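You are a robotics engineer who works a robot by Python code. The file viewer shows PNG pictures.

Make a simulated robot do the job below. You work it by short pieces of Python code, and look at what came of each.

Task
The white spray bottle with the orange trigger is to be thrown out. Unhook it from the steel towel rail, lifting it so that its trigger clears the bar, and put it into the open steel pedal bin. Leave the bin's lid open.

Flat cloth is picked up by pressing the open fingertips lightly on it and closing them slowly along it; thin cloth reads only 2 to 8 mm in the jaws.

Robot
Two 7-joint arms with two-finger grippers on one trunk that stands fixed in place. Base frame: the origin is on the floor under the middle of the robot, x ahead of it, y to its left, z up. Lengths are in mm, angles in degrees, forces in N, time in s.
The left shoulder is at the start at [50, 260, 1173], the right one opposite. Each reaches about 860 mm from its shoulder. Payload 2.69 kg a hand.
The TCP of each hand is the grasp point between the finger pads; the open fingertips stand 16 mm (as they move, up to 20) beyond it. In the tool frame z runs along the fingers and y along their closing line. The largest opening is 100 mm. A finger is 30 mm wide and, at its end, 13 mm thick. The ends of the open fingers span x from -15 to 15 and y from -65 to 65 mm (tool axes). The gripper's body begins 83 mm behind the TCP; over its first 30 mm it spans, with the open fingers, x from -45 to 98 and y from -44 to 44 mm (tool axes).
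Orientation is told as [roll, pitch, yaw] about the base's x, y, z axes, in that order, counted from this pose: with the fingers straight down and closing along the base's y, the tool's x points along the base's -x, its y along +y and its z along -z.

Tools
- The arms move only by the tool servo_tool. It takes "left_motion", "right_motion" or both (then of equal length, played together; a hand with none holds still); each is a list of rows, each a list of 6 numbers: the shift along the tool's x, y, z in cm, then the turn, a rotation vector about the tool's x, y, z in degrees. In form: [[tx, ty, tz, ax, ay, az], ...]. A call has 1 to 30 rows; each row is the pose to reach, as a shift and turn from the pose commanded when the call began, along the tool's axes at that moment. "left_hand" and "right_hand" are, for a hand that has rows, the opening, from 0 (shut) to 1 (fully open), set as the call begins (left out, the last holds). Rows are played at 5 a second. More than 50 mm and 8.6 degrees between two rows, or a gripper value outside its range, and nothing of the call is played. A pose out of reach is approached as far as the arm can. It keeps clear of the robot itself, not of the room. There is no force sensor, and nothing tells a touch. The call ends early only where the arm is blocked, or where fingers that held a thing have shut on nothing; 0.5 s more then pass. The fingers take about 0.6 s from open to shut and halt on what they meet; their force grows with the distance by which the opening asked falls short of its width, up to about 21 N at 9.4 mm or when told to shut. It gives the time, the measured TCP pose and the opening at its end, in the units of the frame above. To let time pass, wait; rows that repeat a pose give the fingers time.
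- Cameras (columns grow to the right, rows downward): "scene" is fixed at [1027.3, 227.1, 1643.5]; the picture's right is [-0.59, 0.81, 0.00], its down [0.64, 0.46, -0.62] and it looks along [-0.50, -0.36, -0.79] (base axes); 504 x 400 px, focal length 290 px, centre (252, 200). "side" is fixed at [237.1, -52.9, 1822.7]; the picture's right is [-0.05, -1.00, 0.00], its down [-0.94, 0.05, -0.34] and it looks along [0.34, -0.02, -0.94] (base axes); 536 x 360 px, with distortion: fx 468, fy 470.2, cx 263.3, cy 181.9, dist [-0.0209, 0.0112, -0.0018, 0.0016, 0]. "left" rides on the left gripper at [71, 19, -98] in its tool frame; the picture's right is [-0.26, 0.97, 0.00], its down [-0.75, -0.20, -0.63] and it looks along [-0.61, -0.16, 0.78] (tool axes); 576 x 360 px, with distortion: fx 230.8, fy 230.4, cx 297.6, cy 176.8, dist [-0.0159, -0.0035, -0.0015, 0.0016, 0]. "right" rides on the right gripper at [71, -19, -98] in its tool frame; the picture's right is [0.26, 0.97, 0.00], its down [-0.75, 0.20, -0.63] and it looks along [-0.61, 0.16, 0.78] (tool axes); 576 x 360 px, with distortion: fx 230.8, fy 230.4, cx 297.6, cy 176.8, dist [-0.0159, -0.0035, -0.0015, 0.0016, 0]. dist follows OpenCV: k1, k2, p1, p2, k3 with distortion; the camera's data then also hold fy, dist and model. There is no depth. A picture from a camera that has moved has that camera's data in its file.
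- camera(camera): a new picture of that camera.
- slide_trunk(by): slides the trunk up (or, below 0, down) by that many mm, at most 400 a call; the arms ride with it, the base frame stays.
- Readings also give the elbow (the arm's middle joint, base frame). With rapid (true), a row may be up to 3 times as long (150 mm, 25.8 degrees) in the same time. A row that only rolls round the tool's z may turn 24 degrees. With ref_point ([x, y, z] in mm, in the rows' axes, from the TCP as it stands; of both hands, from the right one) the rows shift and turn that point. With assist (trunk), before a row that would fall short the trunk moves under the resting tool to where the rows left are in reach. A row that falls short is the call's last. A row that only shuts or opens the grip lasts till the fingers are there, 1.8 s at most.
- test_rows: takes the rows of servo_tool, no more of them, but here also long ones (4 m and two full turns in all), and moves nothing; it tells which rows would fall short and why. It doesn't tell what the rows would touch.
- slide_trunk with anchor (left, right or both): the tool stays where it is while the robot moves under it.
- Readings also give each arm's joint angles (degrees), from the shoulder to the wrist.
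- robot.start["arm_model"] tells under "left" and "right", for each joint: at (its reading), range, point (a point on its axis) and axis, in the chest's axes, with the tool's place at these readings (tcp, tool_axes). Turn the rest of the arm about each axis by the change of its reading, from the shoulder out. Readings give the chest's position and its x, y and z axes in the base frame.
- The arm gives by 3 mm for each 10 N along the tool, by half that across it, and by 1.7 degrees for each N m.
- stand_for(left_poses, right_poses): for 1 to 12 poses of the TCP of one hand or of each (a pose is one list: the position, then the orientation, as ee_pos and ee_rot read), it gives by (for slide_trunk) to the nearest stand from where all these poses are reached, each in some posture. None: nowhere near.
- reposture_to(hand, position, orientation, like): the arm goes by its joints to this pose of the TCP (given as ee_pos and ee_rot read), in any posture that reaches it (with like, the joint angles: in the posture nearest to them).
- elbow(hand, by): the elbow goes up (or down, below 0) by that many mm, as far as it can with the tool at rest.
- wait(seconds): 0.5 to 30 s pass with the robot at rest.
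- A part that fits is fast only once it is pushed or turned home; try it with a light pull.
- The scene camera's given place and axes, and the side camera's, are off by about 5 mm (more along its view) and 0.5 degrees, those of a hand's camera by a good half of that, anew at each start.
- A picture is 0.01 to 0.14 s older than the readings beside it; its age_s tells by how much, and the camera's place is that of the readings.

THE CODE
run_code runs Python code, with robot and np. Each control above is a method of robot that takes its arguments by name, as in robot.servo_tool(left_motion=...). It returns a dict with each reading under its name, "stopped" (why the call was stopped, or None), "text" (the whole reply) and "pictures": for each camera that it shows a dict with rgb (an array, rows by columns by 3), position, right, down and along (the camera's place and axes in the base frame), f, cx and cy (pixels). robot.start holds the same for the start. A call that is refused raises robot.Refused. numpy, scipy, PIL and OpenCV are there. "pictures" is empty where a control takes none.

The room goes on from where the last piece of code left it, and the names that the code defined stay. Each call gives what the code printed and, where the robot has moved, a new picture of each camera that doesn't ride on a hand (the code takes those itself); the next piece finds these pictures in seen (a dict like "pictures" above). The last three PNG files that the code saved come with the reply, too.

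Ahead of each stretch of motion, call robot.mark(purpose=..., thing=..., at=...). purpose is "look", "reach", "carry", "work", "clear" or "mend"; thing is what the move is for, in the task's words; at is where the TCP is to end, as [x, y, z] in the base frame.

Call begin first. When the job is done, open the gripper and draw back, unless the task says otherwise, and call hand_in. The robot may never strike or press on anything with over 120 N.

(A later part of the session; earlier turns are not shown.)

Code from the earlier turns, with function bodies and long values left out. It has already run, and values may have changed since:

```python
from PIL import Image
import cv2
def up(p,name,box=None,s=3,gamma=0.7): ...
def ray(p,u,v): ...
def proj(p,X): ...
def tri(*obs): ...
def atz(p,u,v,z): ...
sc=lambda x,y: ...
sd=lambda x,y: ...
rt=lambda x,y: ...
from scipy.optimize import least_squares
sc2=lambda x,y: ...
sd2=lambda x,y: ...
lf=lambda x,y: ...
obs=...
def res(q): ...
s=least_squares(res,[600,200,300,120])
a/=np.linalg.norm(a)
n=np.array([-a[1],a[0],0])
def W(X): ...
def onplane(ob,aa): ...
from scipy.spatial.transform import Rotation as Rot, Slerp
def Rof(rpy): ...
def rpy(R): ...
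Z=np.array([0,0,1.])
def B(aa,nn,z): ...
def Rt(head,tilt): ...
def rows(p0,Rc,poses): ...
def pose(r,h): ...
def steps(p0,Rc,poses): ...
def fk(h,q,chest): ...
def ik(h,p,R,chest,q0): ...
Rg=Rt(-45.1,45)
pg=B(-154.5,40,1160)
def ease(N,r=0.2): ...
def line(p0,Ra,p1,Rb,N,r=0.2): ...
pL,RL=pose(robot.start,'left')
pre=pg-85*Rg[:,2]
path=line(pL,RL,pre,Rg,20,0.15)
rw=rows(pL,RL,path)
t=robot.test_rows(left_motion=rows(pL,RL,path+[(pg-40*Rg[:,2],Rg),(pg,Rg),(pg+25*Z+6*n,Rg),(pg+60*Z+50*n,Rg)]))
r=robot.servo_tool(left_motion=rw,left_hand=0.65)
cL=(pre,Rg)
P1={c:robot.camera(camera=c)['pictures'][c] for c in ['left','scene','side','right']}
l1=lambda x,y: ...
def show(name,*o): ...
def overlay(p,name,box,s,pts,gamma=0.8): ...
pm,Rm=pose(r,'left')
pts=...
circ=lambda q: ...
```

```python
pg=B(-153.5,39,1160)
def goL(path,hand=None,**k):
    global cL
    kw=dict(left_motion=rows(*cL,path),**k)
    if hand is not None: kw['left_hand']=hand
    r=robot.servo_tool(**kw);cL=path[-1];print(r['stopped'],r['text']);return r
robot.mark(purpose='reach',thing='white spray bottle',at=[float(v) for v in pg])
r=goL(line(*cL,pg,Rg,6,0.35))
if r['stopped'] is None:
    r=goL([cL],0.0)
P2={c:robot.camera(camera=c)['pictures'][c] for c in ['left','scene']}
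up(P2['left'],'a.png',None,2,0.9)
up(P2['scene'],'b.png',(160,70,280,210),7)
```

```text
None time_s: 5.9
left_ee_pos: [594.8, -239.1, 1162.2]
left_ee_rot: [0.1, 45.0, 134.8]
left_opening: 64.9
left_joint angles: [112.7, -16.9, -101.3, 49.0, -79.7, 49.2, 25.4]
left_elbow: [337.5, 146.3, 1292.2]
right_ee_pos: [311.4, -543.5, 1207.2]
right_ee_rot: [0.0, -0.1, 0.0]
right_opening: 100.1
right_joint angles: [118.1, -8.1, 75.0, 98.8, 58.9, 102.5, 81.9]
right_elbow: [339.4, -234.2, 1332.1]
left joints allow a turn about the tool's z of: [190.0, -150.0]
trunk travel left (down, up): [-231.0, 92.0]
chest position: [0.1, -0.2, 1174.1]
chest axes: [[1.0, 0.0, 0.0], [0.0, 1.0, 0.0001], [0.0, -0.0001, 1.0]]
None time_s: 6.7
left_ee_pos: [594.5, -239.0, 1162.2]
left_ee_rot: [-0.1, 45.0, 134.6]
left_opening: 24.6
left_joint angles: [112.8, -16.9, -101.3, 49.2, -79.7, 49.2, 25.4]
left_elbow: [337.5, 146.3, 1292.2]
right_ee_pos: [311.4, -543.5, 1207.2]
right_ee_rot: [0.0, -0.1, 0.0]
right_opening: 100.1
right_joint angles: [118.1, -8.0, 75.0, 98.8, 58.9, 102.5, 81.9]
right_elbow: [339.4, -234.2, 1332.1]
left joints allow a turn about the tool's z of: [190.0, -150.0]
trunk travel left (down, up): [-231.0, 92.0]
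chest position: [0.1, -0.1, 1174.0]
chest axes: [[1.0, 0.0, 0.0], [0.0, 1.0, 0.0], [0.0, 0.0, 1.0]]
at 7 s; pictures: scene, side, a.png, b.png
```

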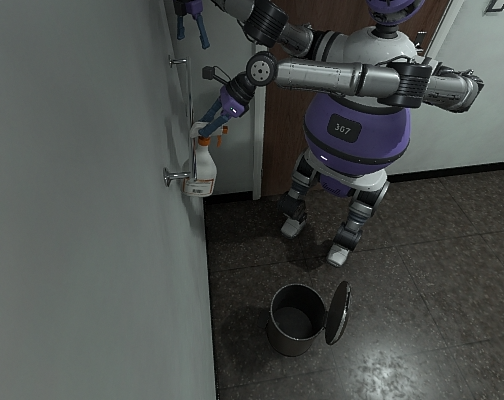

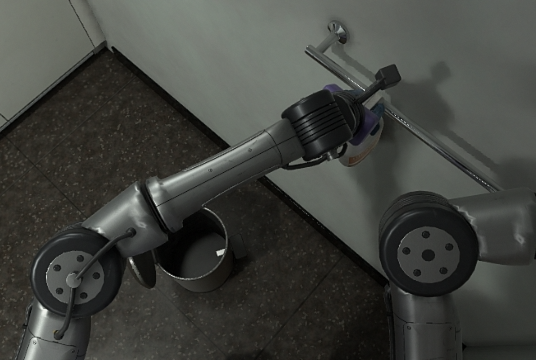

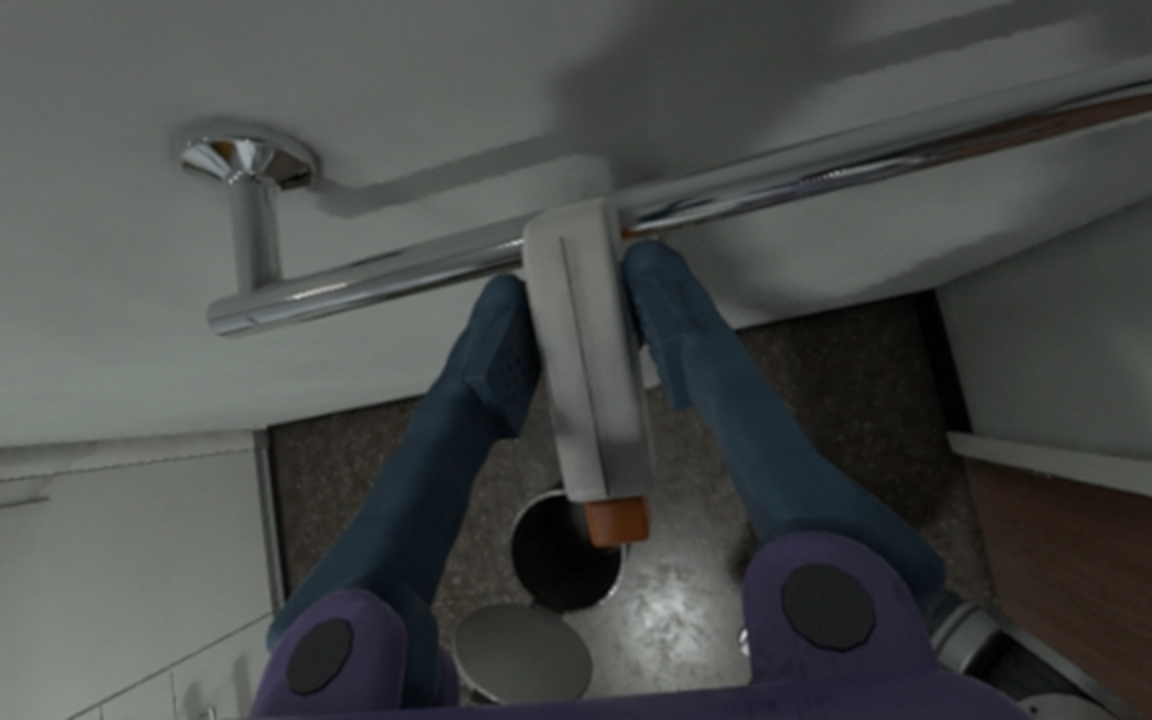

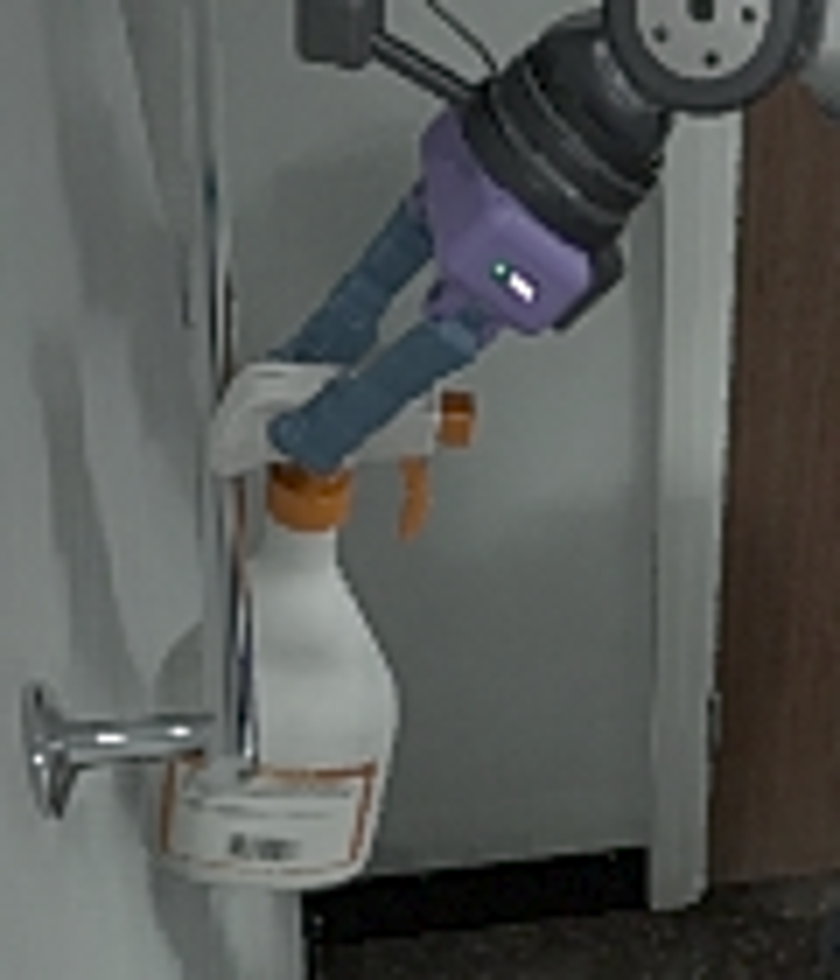

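```python
pr=[(0.7,3,45),(2.5,10,45),(5.5,20,45),(12,31,45),(23,43,44),(38,55,42),(58,64,39.5),(80,70,36.5),(99,72,34),(110,72,32.5)]
path=[(pg+dn*n+dz*Z,Rt(-45.1,tl)) for dn,dz,tl in pr]
robot.mark(purpose='carry',thing='white spray bottle',at=[float(v) for v in path[-1][0]])
r=goL(path)
P3={c:robot.camera(camera=c)['pictures'][c] for c in ['left','scene','side','right']}
up(P3['left'],'a.png',None,2,0.9)
up(P3['scene'],'b.png',(180,60,300,210),7)
up(P3['right'],'c.png',None,2)
```

```text
None time_s: 9.4
left_ee_pos: [519.9, -159.3, 1232.2]
left_ee_rot: [-0.1, 32.8, 134.8]
left_opening: 24.3
left_joint angles: [123.9, -4.7, -95.0, 65.8, -70.8, 67.5, 27.9]
left_elbow: [325.8, 216.8, 1355.2]
right_ee_pos: [312.5, -543.3, 1208.3]
right_ee_rot: [0.0, -0.1, 0.0]
right_opening: 100.1
right_joint angles: [118.1, -8.0, 75.0, 98.8, 58.9, 102.6, 81.9]
right_elbow: [339.4, -234.2, 1332.1]
left joints allow a turn about the tool's z of: [200.0, -150.0]
trunk travel left (down, up): [-231.0, 92.0]
chest position: [1.1, -0.3, 1173.8]
chest axes: [[1.0, 0.0, -0.0007], [0.0, 1.0, 0.0003], [0.0007, -0.0003, 1.0]]
at 9 s; pictures: scene, side, a.png, b.png, c.png
```

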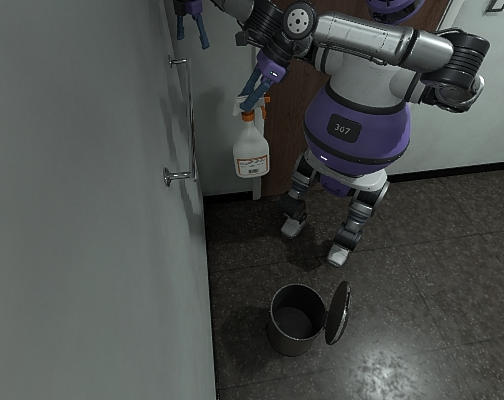

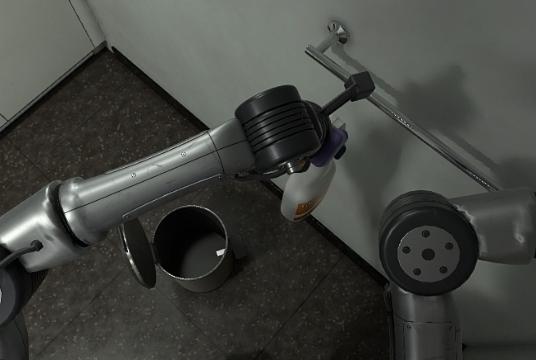

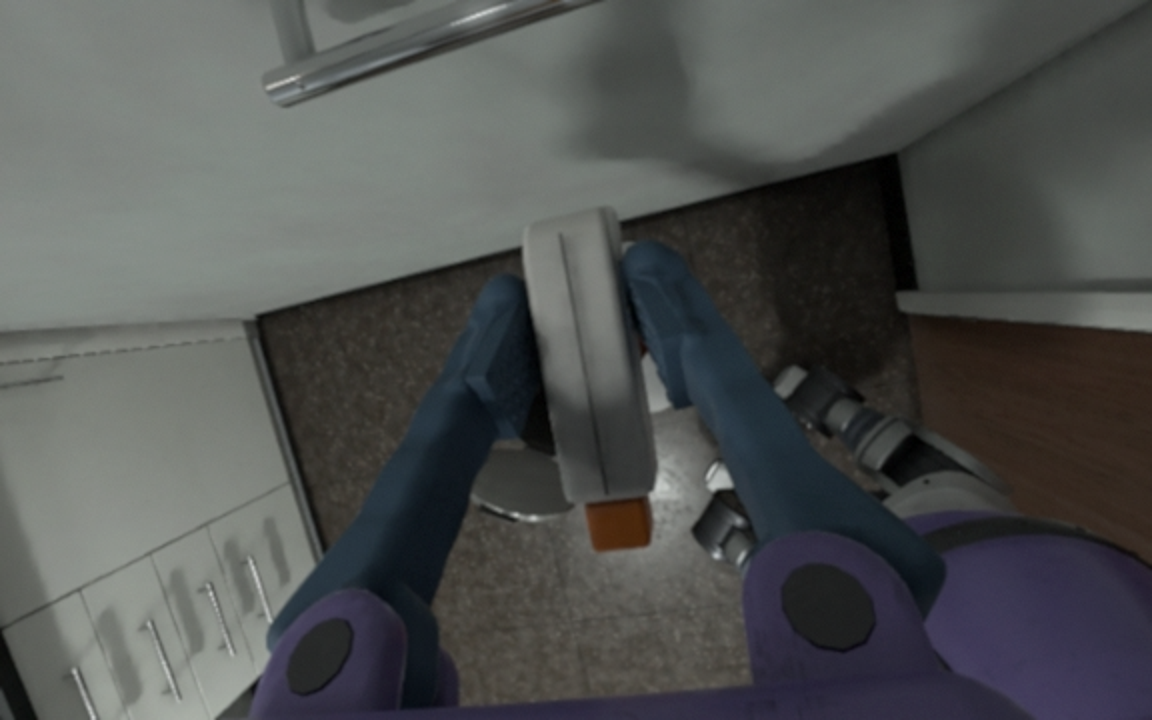

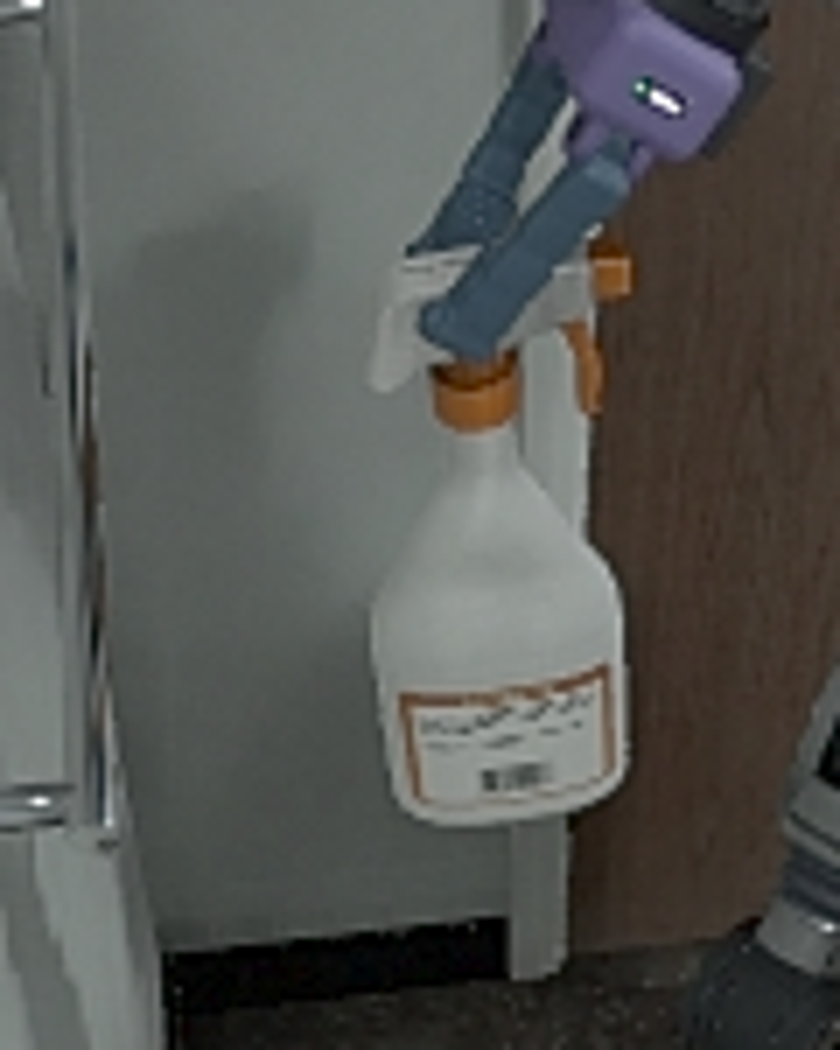

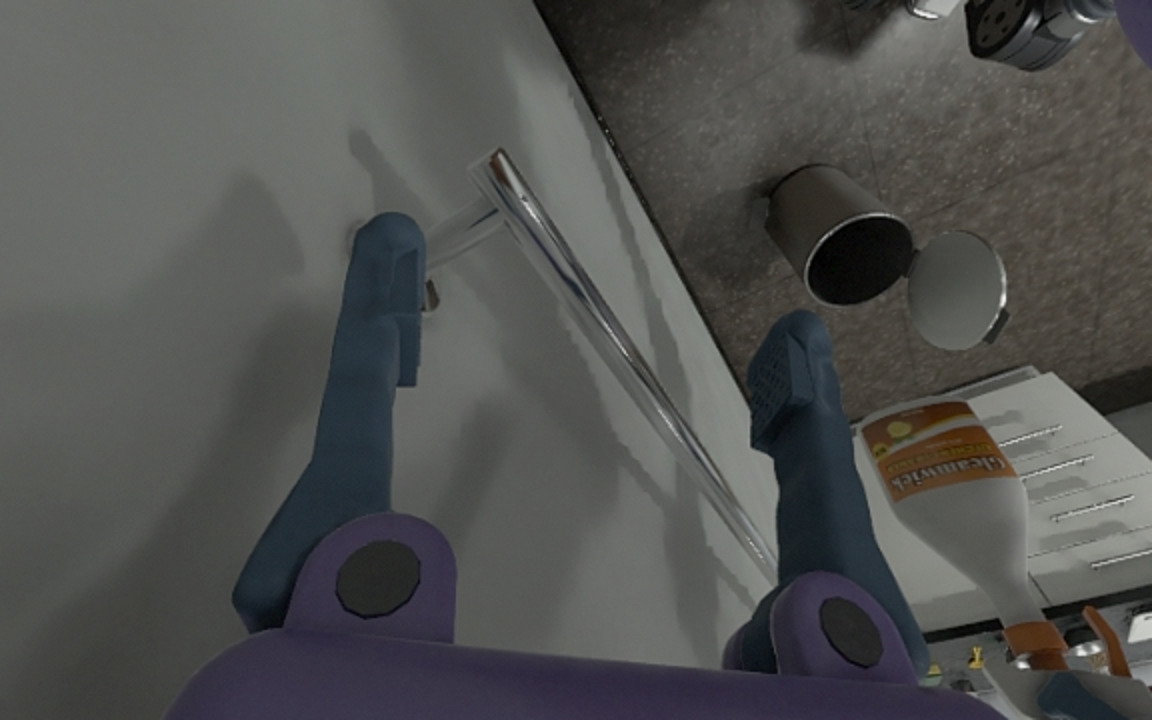

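```python
pm,Rm=pose(r,'left');print('tcp',W(pm))
s3=lambda x,y:(P3['scene'],180+(x+.5)/7-.5,60+(y+.5)/7-.5)
r3=lambda x,y:(P3['right'],(x+.5)/2-.5,(y+.5)/2-.5)
for k,xy in dict(col=(476,395),shL=(372,620),shR=(625,600),botL=(397,795),botR=(630,760)).items():print(k,onplane(s3(*xy),-152))
print('botfront',onplane(s3(510,822),-152+27))
for k,xy in dict(col=(1036,648),botL=(855,428),botR=(966,402),shR=(1026,500),shL=(905,525)).items():print(k,onplane(r3(*xy),-152))
print('botfront',onplane(r3(905,400),-152-27))
l1b=lambda x,y:(P1['left'],220+(x+.5)/7-.5,200+(y+.5)/7-.5)
obs2=obs+[l1b(*x) for x in [(448,205),(330,250),(270,380),(295,490),(565,570),(625,490),(638,400),(580,260)]]
obs=obs2;s=least_squares(res,s.x);print(s.x,np.round(s.fun,1))
# bottom circle on floor
ob=[sc2(*x) for x in [(160,480),(200,585),(310,641),(400,605)]]+[sd2(*x) for x in [(520,652),(620,676),(730,630),(795,540)]]+[rt(*x) for x in [(770,195),(815,164),(790,172)]]
for grp in [ob[:4],ob[4:8],ob]:
    f=lambda q:[np.linalg.norm(atz(*o,0)[:2]-q[:2])-121 for o in grp]
    t=least_squares(f,[577,157]);print(t.x,t.fun.round())
for grp in [obs[:8],obs[8:16],obs[16:20],obs[20:24],obs[24:]]:
    f=lambda q:[np.linalg.norm(atz(*o,s.x[2])[:2]-q[:2])-q[2] for o in grp]
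    t=least_squares(f,[577,157,120]);print(t.x.round(1),t.fun.round())
cR=pose(r,'right')
Rb=Rt(-3,32);pa=np.array([582,152,900.])
def bez(pts,Ra,Rb_,N,r=0.25):
    from scipy.special import comb
    pts=np.array(pts);k=len(pts)-1;u=np.linspace(0,1,400)
    C=sum(comb(k,i)*((1-u)**(k-i)*u**i)[:,None]*pts[i] for i in range(k+1))
    L=np.r_[0,np.cumsum(np.linalg.norm(np.diff(C,axis=0),axis=1))];L/=L[-1]
    sl=Slerp([0,1],Rot.from_matrix([Ra,Rb_]))
    return [(np.array([np.interp(s,L,C[:,j]) for j in range(3)]),sl(min(s,1)).as_matrix()) for s in ease(N,r)]
pathL=bez([cL[0],[575,130,1180],pa],cL[1],Rb,18)
pathR=line(*cR,cR[0]+np.array([-30,140,0]),cR[1],18);print(W(pathR[-1][0]))
print(steps(*cL,pathL))
print(robot.test_rows(left_motion=rows(*cL,pathL+[(np.array([582,152,z]),Rb) for z in (700,600,560,540,530,520,510)]),right_motion=rows(*cR,pathR+[pathR[-1]]*7))['text'])
q,e=ik('right',*pathR[-1],np.array([0,0,1173.]),np.array(r['right_joint angles']));print(q.round(),e,[W(x) for x in fk('right',q,np.array([0,0,1173.]))[2]])
```

```text
tcp [-152.1  147.7 1232.2]
col [-152.   151.3 1186.7]
shL [-152.   107.  1082.7]
shR [-152.   212.8 1079. ]
botL [-152.   112.8  978. ]
botR [-152.   219.5  983.4]
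botfront [-125.   160.1  981. ]
col [-152.   153.1 1185.9]
botL [-152.   119.4  957.2]
botR [-152.   224.9  969.2]
shR [-152.   210.3 1080.9]
shL [-152.   115.4 1075.2]
botfront [-179.   172.   963.1]
[578.60669933 157.58119267 343.4874396  118.91664692] [ 4.7  4.3  5.7  1.2 -2.8 -6.9 -6.  -0.6  3.9  8.3  9.1  6.1 -0.9 -5.7
 -9.1 -4.5  7.7 -5.6 -0.5 -9.2 -0.7 -7.6  3.5  7.   1.8  4.4  4.4  2.5
 -1.1 -4.9 -6.9 -1.4]
[581.9183807 149.9074042] [ 2. -1. -0.  1.]
[582.52378384 167.01561836] [ 0.  1. -1.  1.]
[581.16483141 156.27040332] [  8.   1.  -3.  -5.   5.  -0.  -8. -10.  -2.   5.   5.]
[578.7 150.9 118.4] [ 1. -2.  1. -0.  1. -1. -1.  0.]
[581.  166.5 119.5] [ 1.  0. -1.  1. -1.  1. -1. -0.]
[570.7 152.8 119.1] [ 0.  1. -1. -0.]
[573.3 152.4 117.1] [-1.  1. -1.  2.]
[583.  159.3 119. ] [ 0.  1. -0. -1.  2. -0. -2.  1.]
[-492.5  142.6 1208.3]
[(4.1, 0.3), (12.3, 1.0), (20.6, 1.7), (28.8, 2.4), (37.0, 3.1), (37.0, 3.1), (37.0, 3.1), (37.0, 3.1), (37.0, 3.1), (37.0, 3.1), (37.0, 3.1), (37.0, 3.1), (37.0, 3.1), (37.0, 3.1), (28.8, 2.4), (20.6, 1.7), (12.3, 1.0), (4.1, 0.3)]
left hand would fall short: row 25 (row 25: the arm is stretched; short by 4.0 mm and 0.0 degrees; the last pose is in reach with the trunk moved by -100.0 mm; with assist the robot looks for a place from which the rows are in reach)
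right hand would fall short: row 15, 16, 17, 18, 19, 20, 21, 22, 23, 24, 25 (row 15: joint 2, 6 at its end (1 is at the shoulder); short by 8.0 mm and 0.0 degrees; another posture of the arm reaches the last pose; with assist the robot looks for a place from which the rows are in reach)
[106. -23.  58. 118.  56. 115.  73.] 21.15735759385445 [array([-507.5,  456.8, 1173. ]), array([-555.9,  408.2, 1173. ]), array([-466.6,  373.8, 1198.1]), array([-266.7,  280. , 1269.1]), array([-337.3,  224.1, 1321.7]), array([-512.4,  131.6, 1411.9]), array([-512. ,  131.8, 1356.9])]
at 9 s; pictures: scene, side
```

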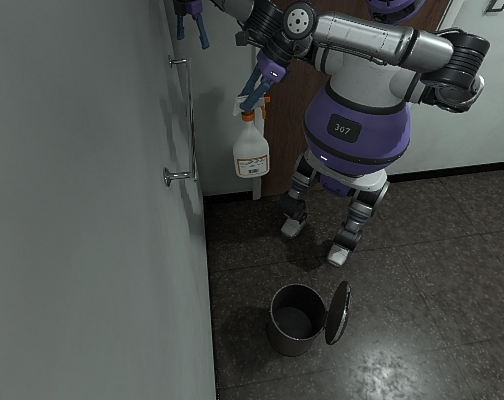

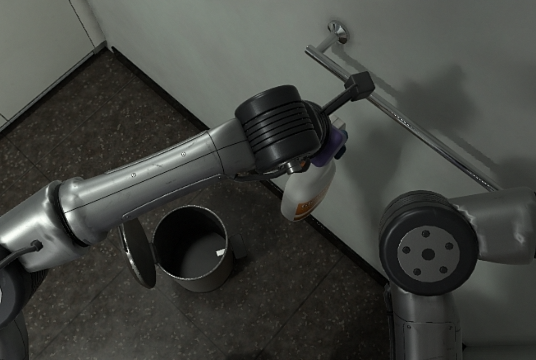

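```python
Rb=Rt(-5,36);pa=np.array([580,155,900.])
pathL=bez([cL[0],[575,130,1180],pa],cL[1],Rb,18)
for d in [120*n-20*Z,120*n-50*Z,120*n-80*Z]:
    pathR=line(*cR,cR[0]+d,cR[1],18)
    print(d.round(),robot.test_rows(left_motion=rows(*cL,pathL+[(np.array([580,155,z]),Rb) for z in (700,600,560,540,530,520,510)]),right_motion=rows(*cR,pathR+[pathR[-1]]*7))['text'])
    q,e=ik('right',*pathR[-1],np.array([0,0,1173.]),np.array(r['right_joint angles']));print(q.round(),e,[W(x) for x in fk('right',q,np.array([0,0,1173.]))[2][3:]])
```

```text
[-85.  85. -20.] every row is in reach
[119. -21.  70. 123.  50.  99.  70.] 0.000950400869103975 [array([-292. ,  290.1, 1333.4]), array([-375.5,  234.1, 1361.2]), array([-570.3,  142.5, 1393.3]), array([-570.2,  142.5, 1338.3])]
[-85.  85. -50.] every row is in reach
[117. -21.  72. 127.  53.  96.  69.] 0.0010606768551215126 [array([-286.5,  285.4, 1320.2]), array([-372.2,  230.1, 1342. ]), array([-570.3,  142.5, 1363.3]), array([-570.2,  142.5, 1308.3])]
[-85.  85. -80.] every row is in reach
[114. -21.  75. 130.  57.  93.  67.] 0.0011821335864595594 [array([-281.9,  279.9, 1306.3]), array([-369.4,  225.6, 1322.2]), array([-570.3,  142.5, 1333.3]), array([-570.2,  142.5, 1278.3])]
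at 9 s; pictures: scene, side
```

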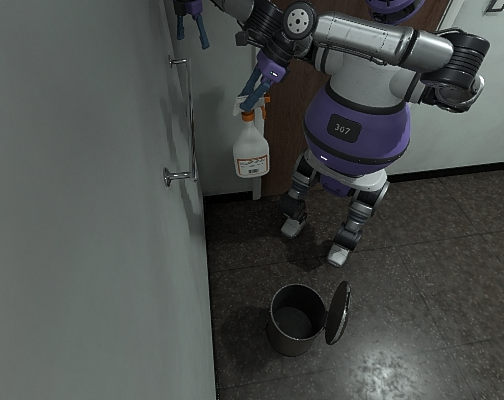

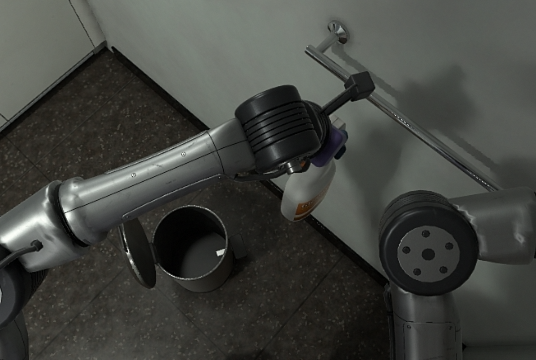

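```python
pathR=line(*cR,cR[0]+120*n-20*Z,cR[1],18)
robot.mark(purpose='carry',thing='white spray bottle',at=[float(v) for v in pa])
r=goL(pathL,right_motion=rows(*cR,pathR));cR=pathR[-1]
P4={c:robot.camera(camera=c)['pictures'][c] for c in ['left','scene','side','right']}
up(P4['left'],'a.png',None,2,0.8)
up(P4['scene'],'b.png',(150,0,450,380),3)
up(P4['right'],'c.png',None,2)
```

```text
None time_s: 13.5
left_ee_pos: [579.9, 156.0, 900.8]
left_ee_rot: [-0.4, 35.7, 174.7]
left_opening: 24.3
left_joint angles: [103.5, 30.3, -126.2, 103.5, -127.5, 50.0, 88.5]
left_elbow: [340.8, 410.9, 1229.8]
right_ee_pos: [227.6, -457.6, 1189.0]
right_ee_rot: [-0.1, -0.1, 0.0]
right_opening: 100.1
right_joint angles: [118.7, -21.2, 68.7, 123.1, 50.0, 99.1, 69.5]
right_elbow: [322.4, -155.8, 1331.0]
left joints allow a turn about the tool's z of: [270.0, -140.0]
right joints allow a turn about the tool's z of: [110.0, -10.0]
trunk travel left (down, up): [-231.0, 92.0]
chest position: [1.1, 0.2, 1173.4]
chest axes: [[1.0, 0.0, -0.0007], [0.0, 1.0, -0.0003], [0.0007, 0.0003, 1.0]]
at 13 s; pictures: scene, side, a.png, b.png, c.png
```

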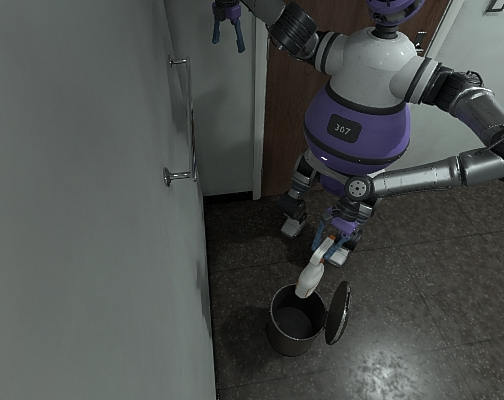

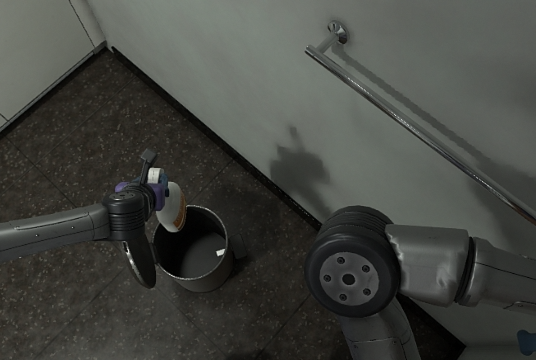

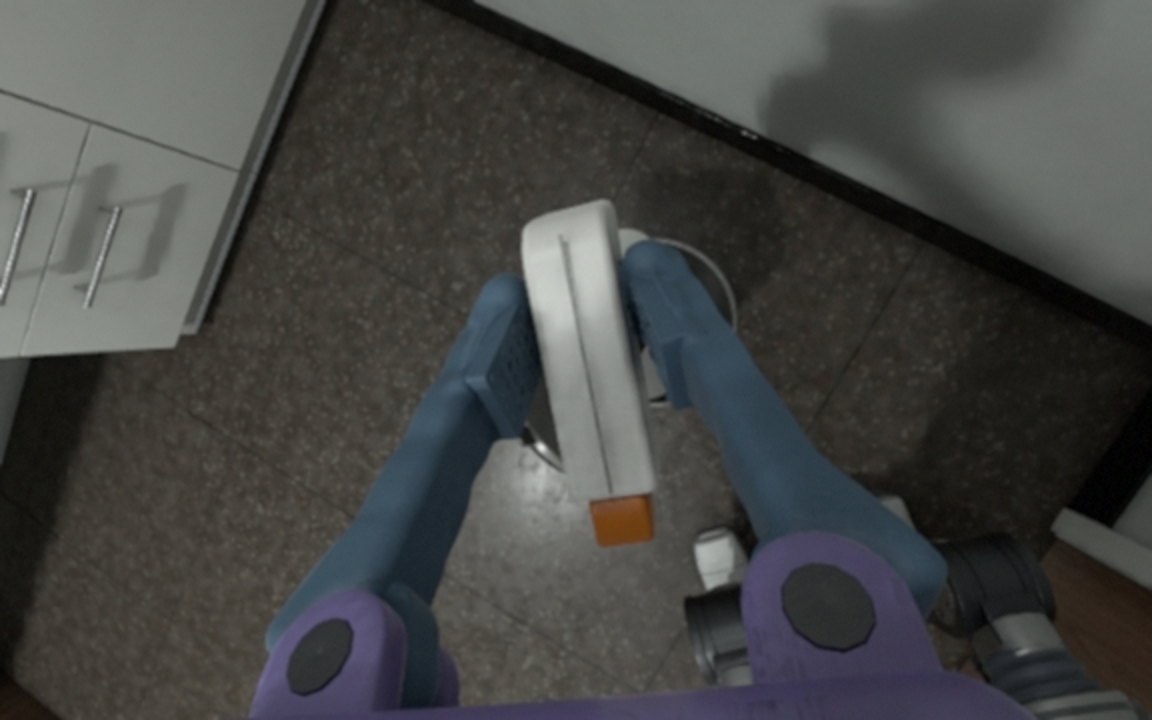

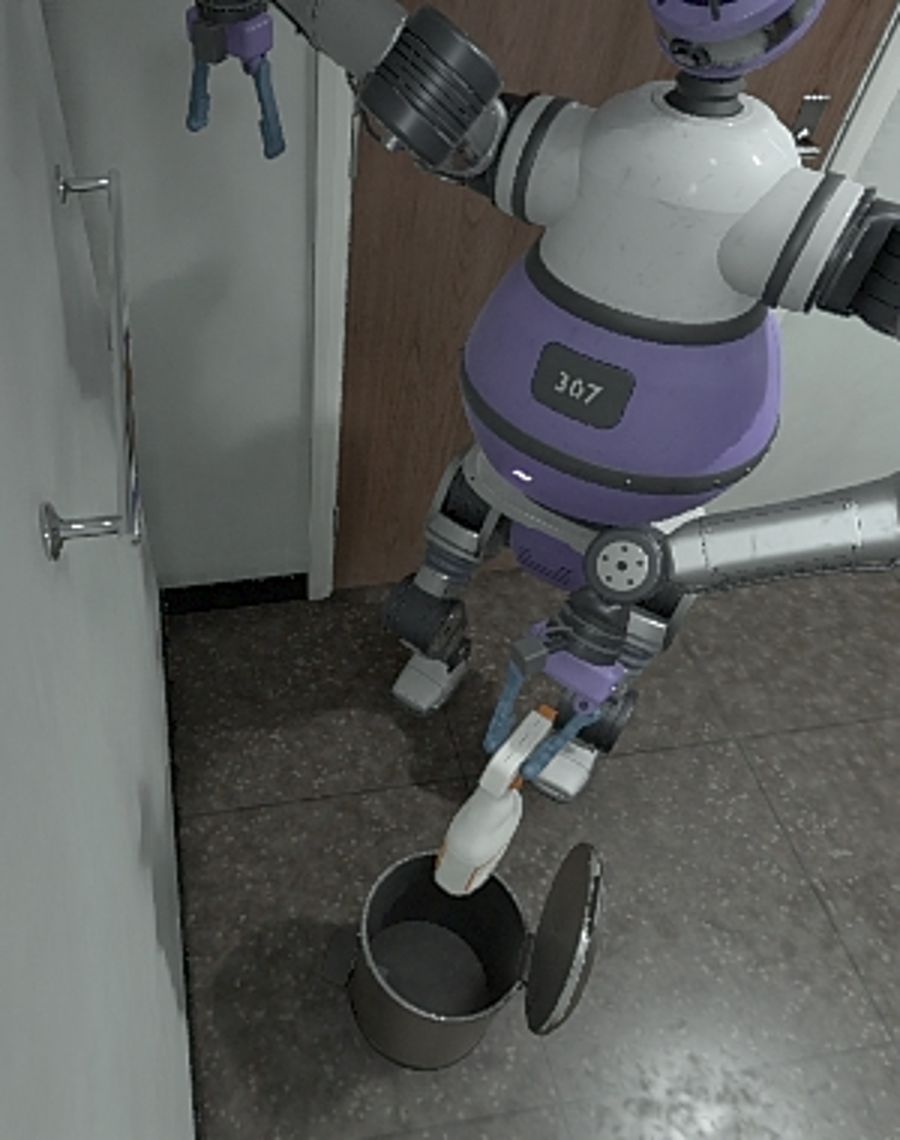

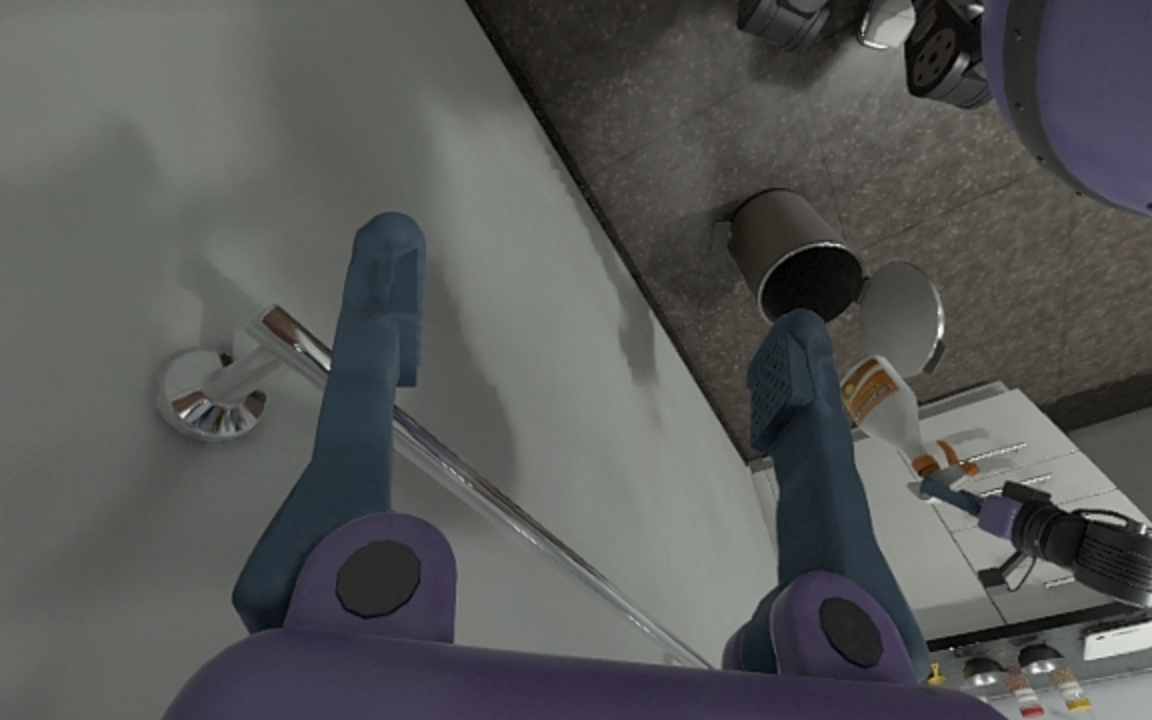

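```python
robot.mark(purpose='carry',thing='white spray bottle',at=[580,155,670])
r=robot.slide_trunk(by=-230);print(r['stopped'],r['text'])
P5={c:robot.camera(camera=c)['pictures'][c] for c in ['left','scene','side','right']}
overlay(P5['left'],'a.png',(180,60,450,290),4,circ(s.x))
up(P5['scene'],'b.png',(220,180,420,380),5)
up(P5['right'],'c.png',(330,40,576,280),4)
q=np.array(r['left_joint angles']);ch=np.array(r['chest position'])
hinge=np.array([543,274,350.]);top=np.array([537,303,597.]);cl=(hinge+top)/2;u1=(top-hinge)/2;u2=np.array([.96,.28,0])*122
lid=np.array([cl+k*(u1*np.cos(t)+u2*np.sin(t)) for k in np.linspace(0,1,8) for t in np.linspace(0,6.28,50)])
for z in np.arange(660,279,-38):
    q,e=ik('left',np.array([580,155,z]),Rb,ch,q);pp,_,pts,_=fk('left',q,ch)
    seg=np.r_[np.linspace(pts[3],pts[5],20),np.linspace(pts[5],pp,12)]
    print(z,q.round(),round(e,1),pts[3].round(),np.linalg.norm(seg[:,None]-lid[None],axis=2).min().round())
```

```text
None time_s: 16.9
left_ee_pos: [579.6, 156.9, 669.9]
left_ee_rot: [0.0, 36.0, 175.1]
left_opening: 24.3
left_joint angles: [103.6, 30.6, -126.4, 103.7, -127.8, 49.6, 88.9]
left_elbow: [334.1, 411.3, 998.9]
right_ee_pos: [227.5, -456.6, 958.7]
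right_ee_rot: [0.0, -0.1, 0.0]
right_opening: 100.1
right_joint angles: [119.1, -21.3, 69.0, 123.1, 49.7, 98.9, 69.8]
right_elbow: [319.2, -155.8, 1102.6]
trunk travel left (down, up): [-1.0, 322.0]
chest position: [-0.6, 0.0, 943.1]
chest axes: [[1.0, 0.0, -0.0009], [0.0, 1.0, -0.0002], [0.0009, 0.0002, 1.0]]
660 [ 102.   30. -127.  103. -129.   49.   90.] 0.0 [339. 411. 993.] 166.0
622 [  97.   29. -127.  100. -134.   48.   93.] 0.0 [346. 405. 968.] 156.0
584 [  92.   27. -128.   96. -139.   46.   95.] 0.0 [350. 398. 942.] 146.0
546 [  87.   26. -128.   92. -144.   45.   98.] 0.0 [352. 389. 915.] 137.0
508 [  82.   24. -128.   87. -148.   43.  100.] 0.0 [353. 379. 887.] 129.0
470 [  77.   22. -128.   81. -151.   40.  101.] 0.0 [350. 368. 859.] 121.0
432 [  71.   19. -128.   74. -154.   37.  103.] 0.0 [346. 354. 831.] 108.0
394 [  66.   16. -128.   65. -157.   34.  104.] 0.0 [338. 337. 802.] 91.0
356 [  60.   12. -127.   55. -158.   29.  105.] 0.0 [327. 316. 772.] 79.0
318 [  54.    7. -128.   41. -159.   23.  104.] 0.0 [309. 286. 740.] 72.0
280 [  42.   -5. -122.    8. -137.    9.   76.] 0.5 [259. 214. 691.] 82.0
at 17 s; pictures: scene, side, a.png, b.png, c.png
```

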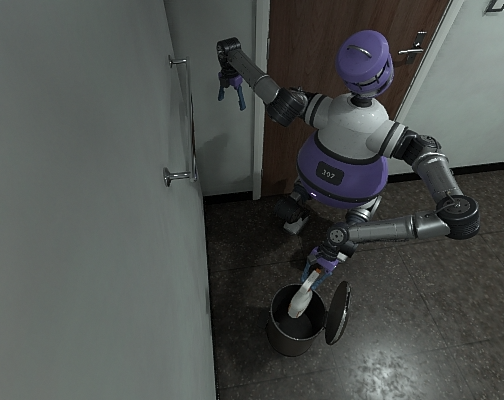

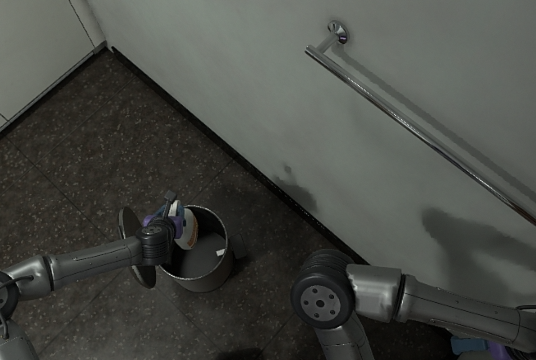

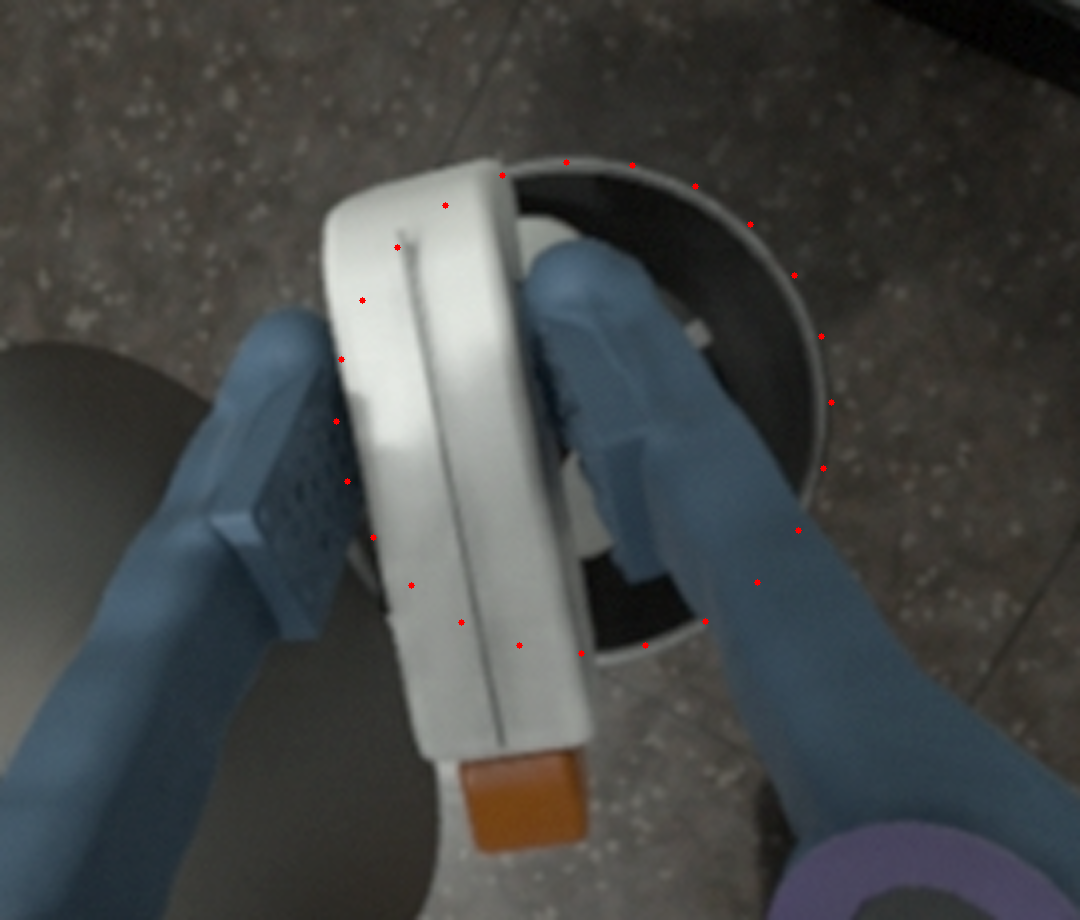

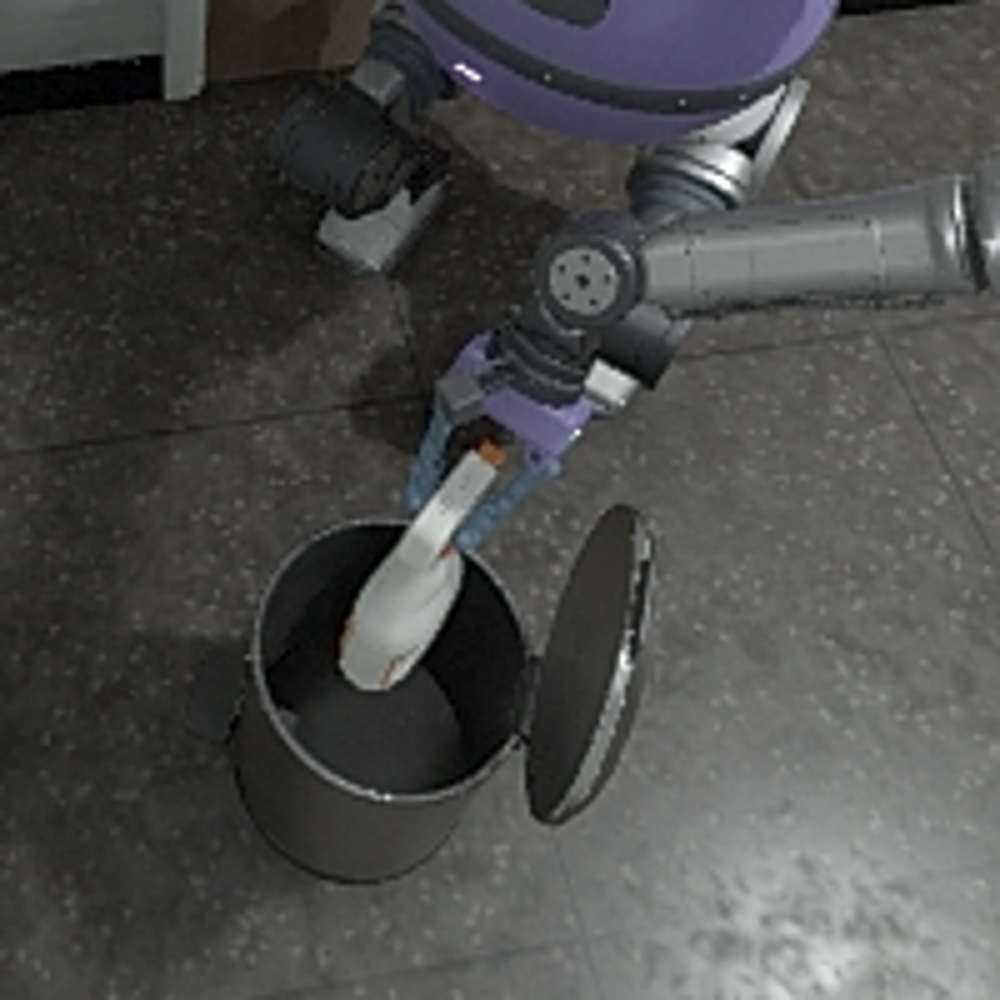

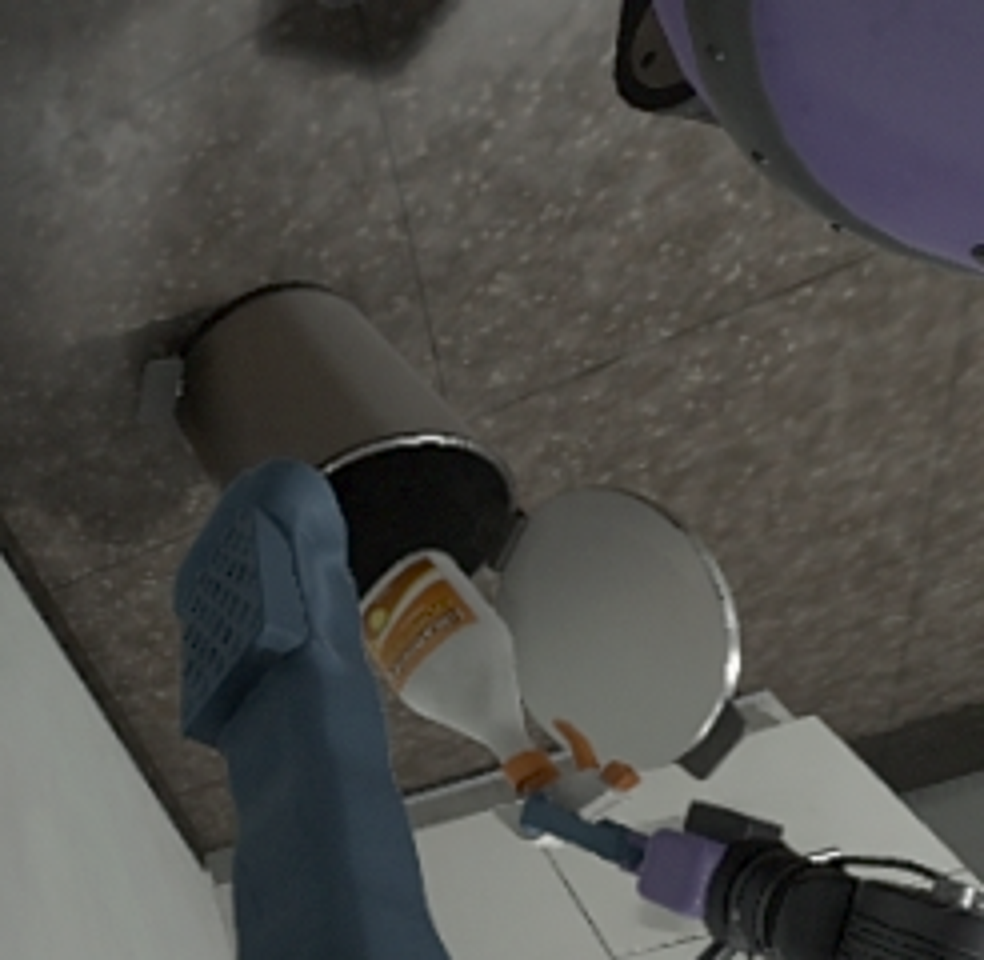

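```python
for grp,c in [([sc2(*x) for x in [(290,342),(390,385),(433,470),(215,365)]],(580,150)),([sd2(*x) for x in [(485,560),(540,400),(660,318),(500,470)]],(582,167))]:
    t=least_squares(lambda q:[np.linalg.norm((lambda o,r:o+r*(q[0]-o[2])/r[2])(*ray(*o))[:2]-c)-115 for o in grp],[10.]);print('floor z',t.x,t.fun.round())
pm,Rm=pose(r,'left')
r5=lambda x,y:(P5['right'],330+(x+.5)/4-.5,40+(y+.5)/4-.5)
def intool(ob,y):
    o,d=ray(*ob);o=Rm.T@(o-pm);d=Rm.T@d;return (o+d*(y-o[1])/d[1]).round()
for k,xy,y in [('tip',(527,817),-20),('box far',(693,802),20),('box far2',(781,826),20),('box near',(686,828),-20),('body',(655,835),0),('collar',(531,772),0),('botA',(440,550),0),('botB',(360,603),0)]:
    X=intool(r5(*xy),y);print(k,X,(pm+Rm@X).round())
s5=lambda x,y:(P5['scene'],220+(x+.5)/5-.5,180+(y+.5)/5-.5)
overlay(P5['scene'],'a.png',(220,180,420,380),5,lid[-50:])
overlay(P5['right'],'b.png',(330,40,576,280),4,lid[-50:])
rim=np.array(circ([578,161,344,119]));rim=np.array([[578+119*np.cos(t),161+119*np.sin(t),344] for t in np.linspace(0,6.28,300)])
box=np.array([[x,y,z] for x in(-55,) for y in np.linspace(-25,25,5) for z in np.linspace(-150,-100,8)]+[[x,y,z] for x in (-30,0,30) for y in np.linspace(-50,50,7) for z in np.linspace(-115,-80,4)])
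cL=(pm,Rm)
for x,y,z,hd,tl in [(585,150,300,0,33),(590,150,305,5,33),(590,145,305,5,33),(585,145,300,5,32),(590,150,310,10,33),(590,140,305,0,33),(588,148,295,3,32)]:
    pe=np.array([x,y,z],float);Re=Rt(hd,tl);pth=line(pm,Rm,pe,Re,14,0.3)
    q=np.array(r['left_joint angles']);dl=[];dr=[]
    for p_,R_ in pth:
        q,e=ik('left',p_,R_,ch,q);pp,_,pts,_=fk('left',q,ch)
        seg=np.r_[np.linspace(pts[3],pts[5],20),np.linspace(pts[5],pp,12)]
        dl.append(np.linalg.norm(seg[:,None]-lid[None],axis=2).min());dr.append(np.linalg.norm((p_+box@R_.T)[:,None]-rim[None],axis=2).min())
    print((x,y,z,hd,tl),q.round(),'lid',round(min(dl)),'rim',round(min(dr)),robot.test_rows(left_motion=rows(pm,Rm,pth))['text'])
```

```text
floor z [36.87115415] [ 0. -1. -2.  4.]
floor z [-111.6035323] [ -7.  -7.  25. -13.]
tip [  9. -20.  47.] [616. 174. 637.]
box far [-44.  20. -89.] [490. 144. 716.]
box far2 [ -46.   20. -137.] [461. 147. 754.]
box near [-24. -20. -62.] [526. 182. 706.]
body [-14.   0. -59.] [534. 161. 709.]
collar [-27.   0.  38.] [580. 157. 623.]
botA [-191.    0.  186.] [535. 161. 407.]
botB [-129.    0.  263.] [630. 153. 381.]
(585, 150, 300, 0, 33) [  50.   -0. -129.   25. -137.   19.   89.] lid 87 rim 21 every row is in reach
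(590, 150, 305, 5, 33) [  50.   -2. -127.   23. -134.   23.   89.] lid 95 rim 27 every row is in reach
(590, 145, 305, 5, 33) [  49.   -3. -127.   22. -134.   23.   88.] lid 99 rim 25 every row is in reach
(585, 145, 300, 5, 32) [  48.   -3. -126.   20. -131.   22.   85.] lid 99 rim 20 every row is in reach
(590, 150, 310, 10, 33) [  50.   -2. -126.   24. -135.   27.   93.] lid 103 rim 29 every row is in reach
(590, 140, 305, 0, 33) [  50.   -2. -129.   23. -133.   20.   85.] lid 96 rim 24 every row is in reach
(588, 148, 295, 3, 32) [  45.   -6. -122.   10. -122.   18.   69.] lid 94 rim 22 every row is in reach
at 17 s; pictures: scene, side, a.png, b.png
```

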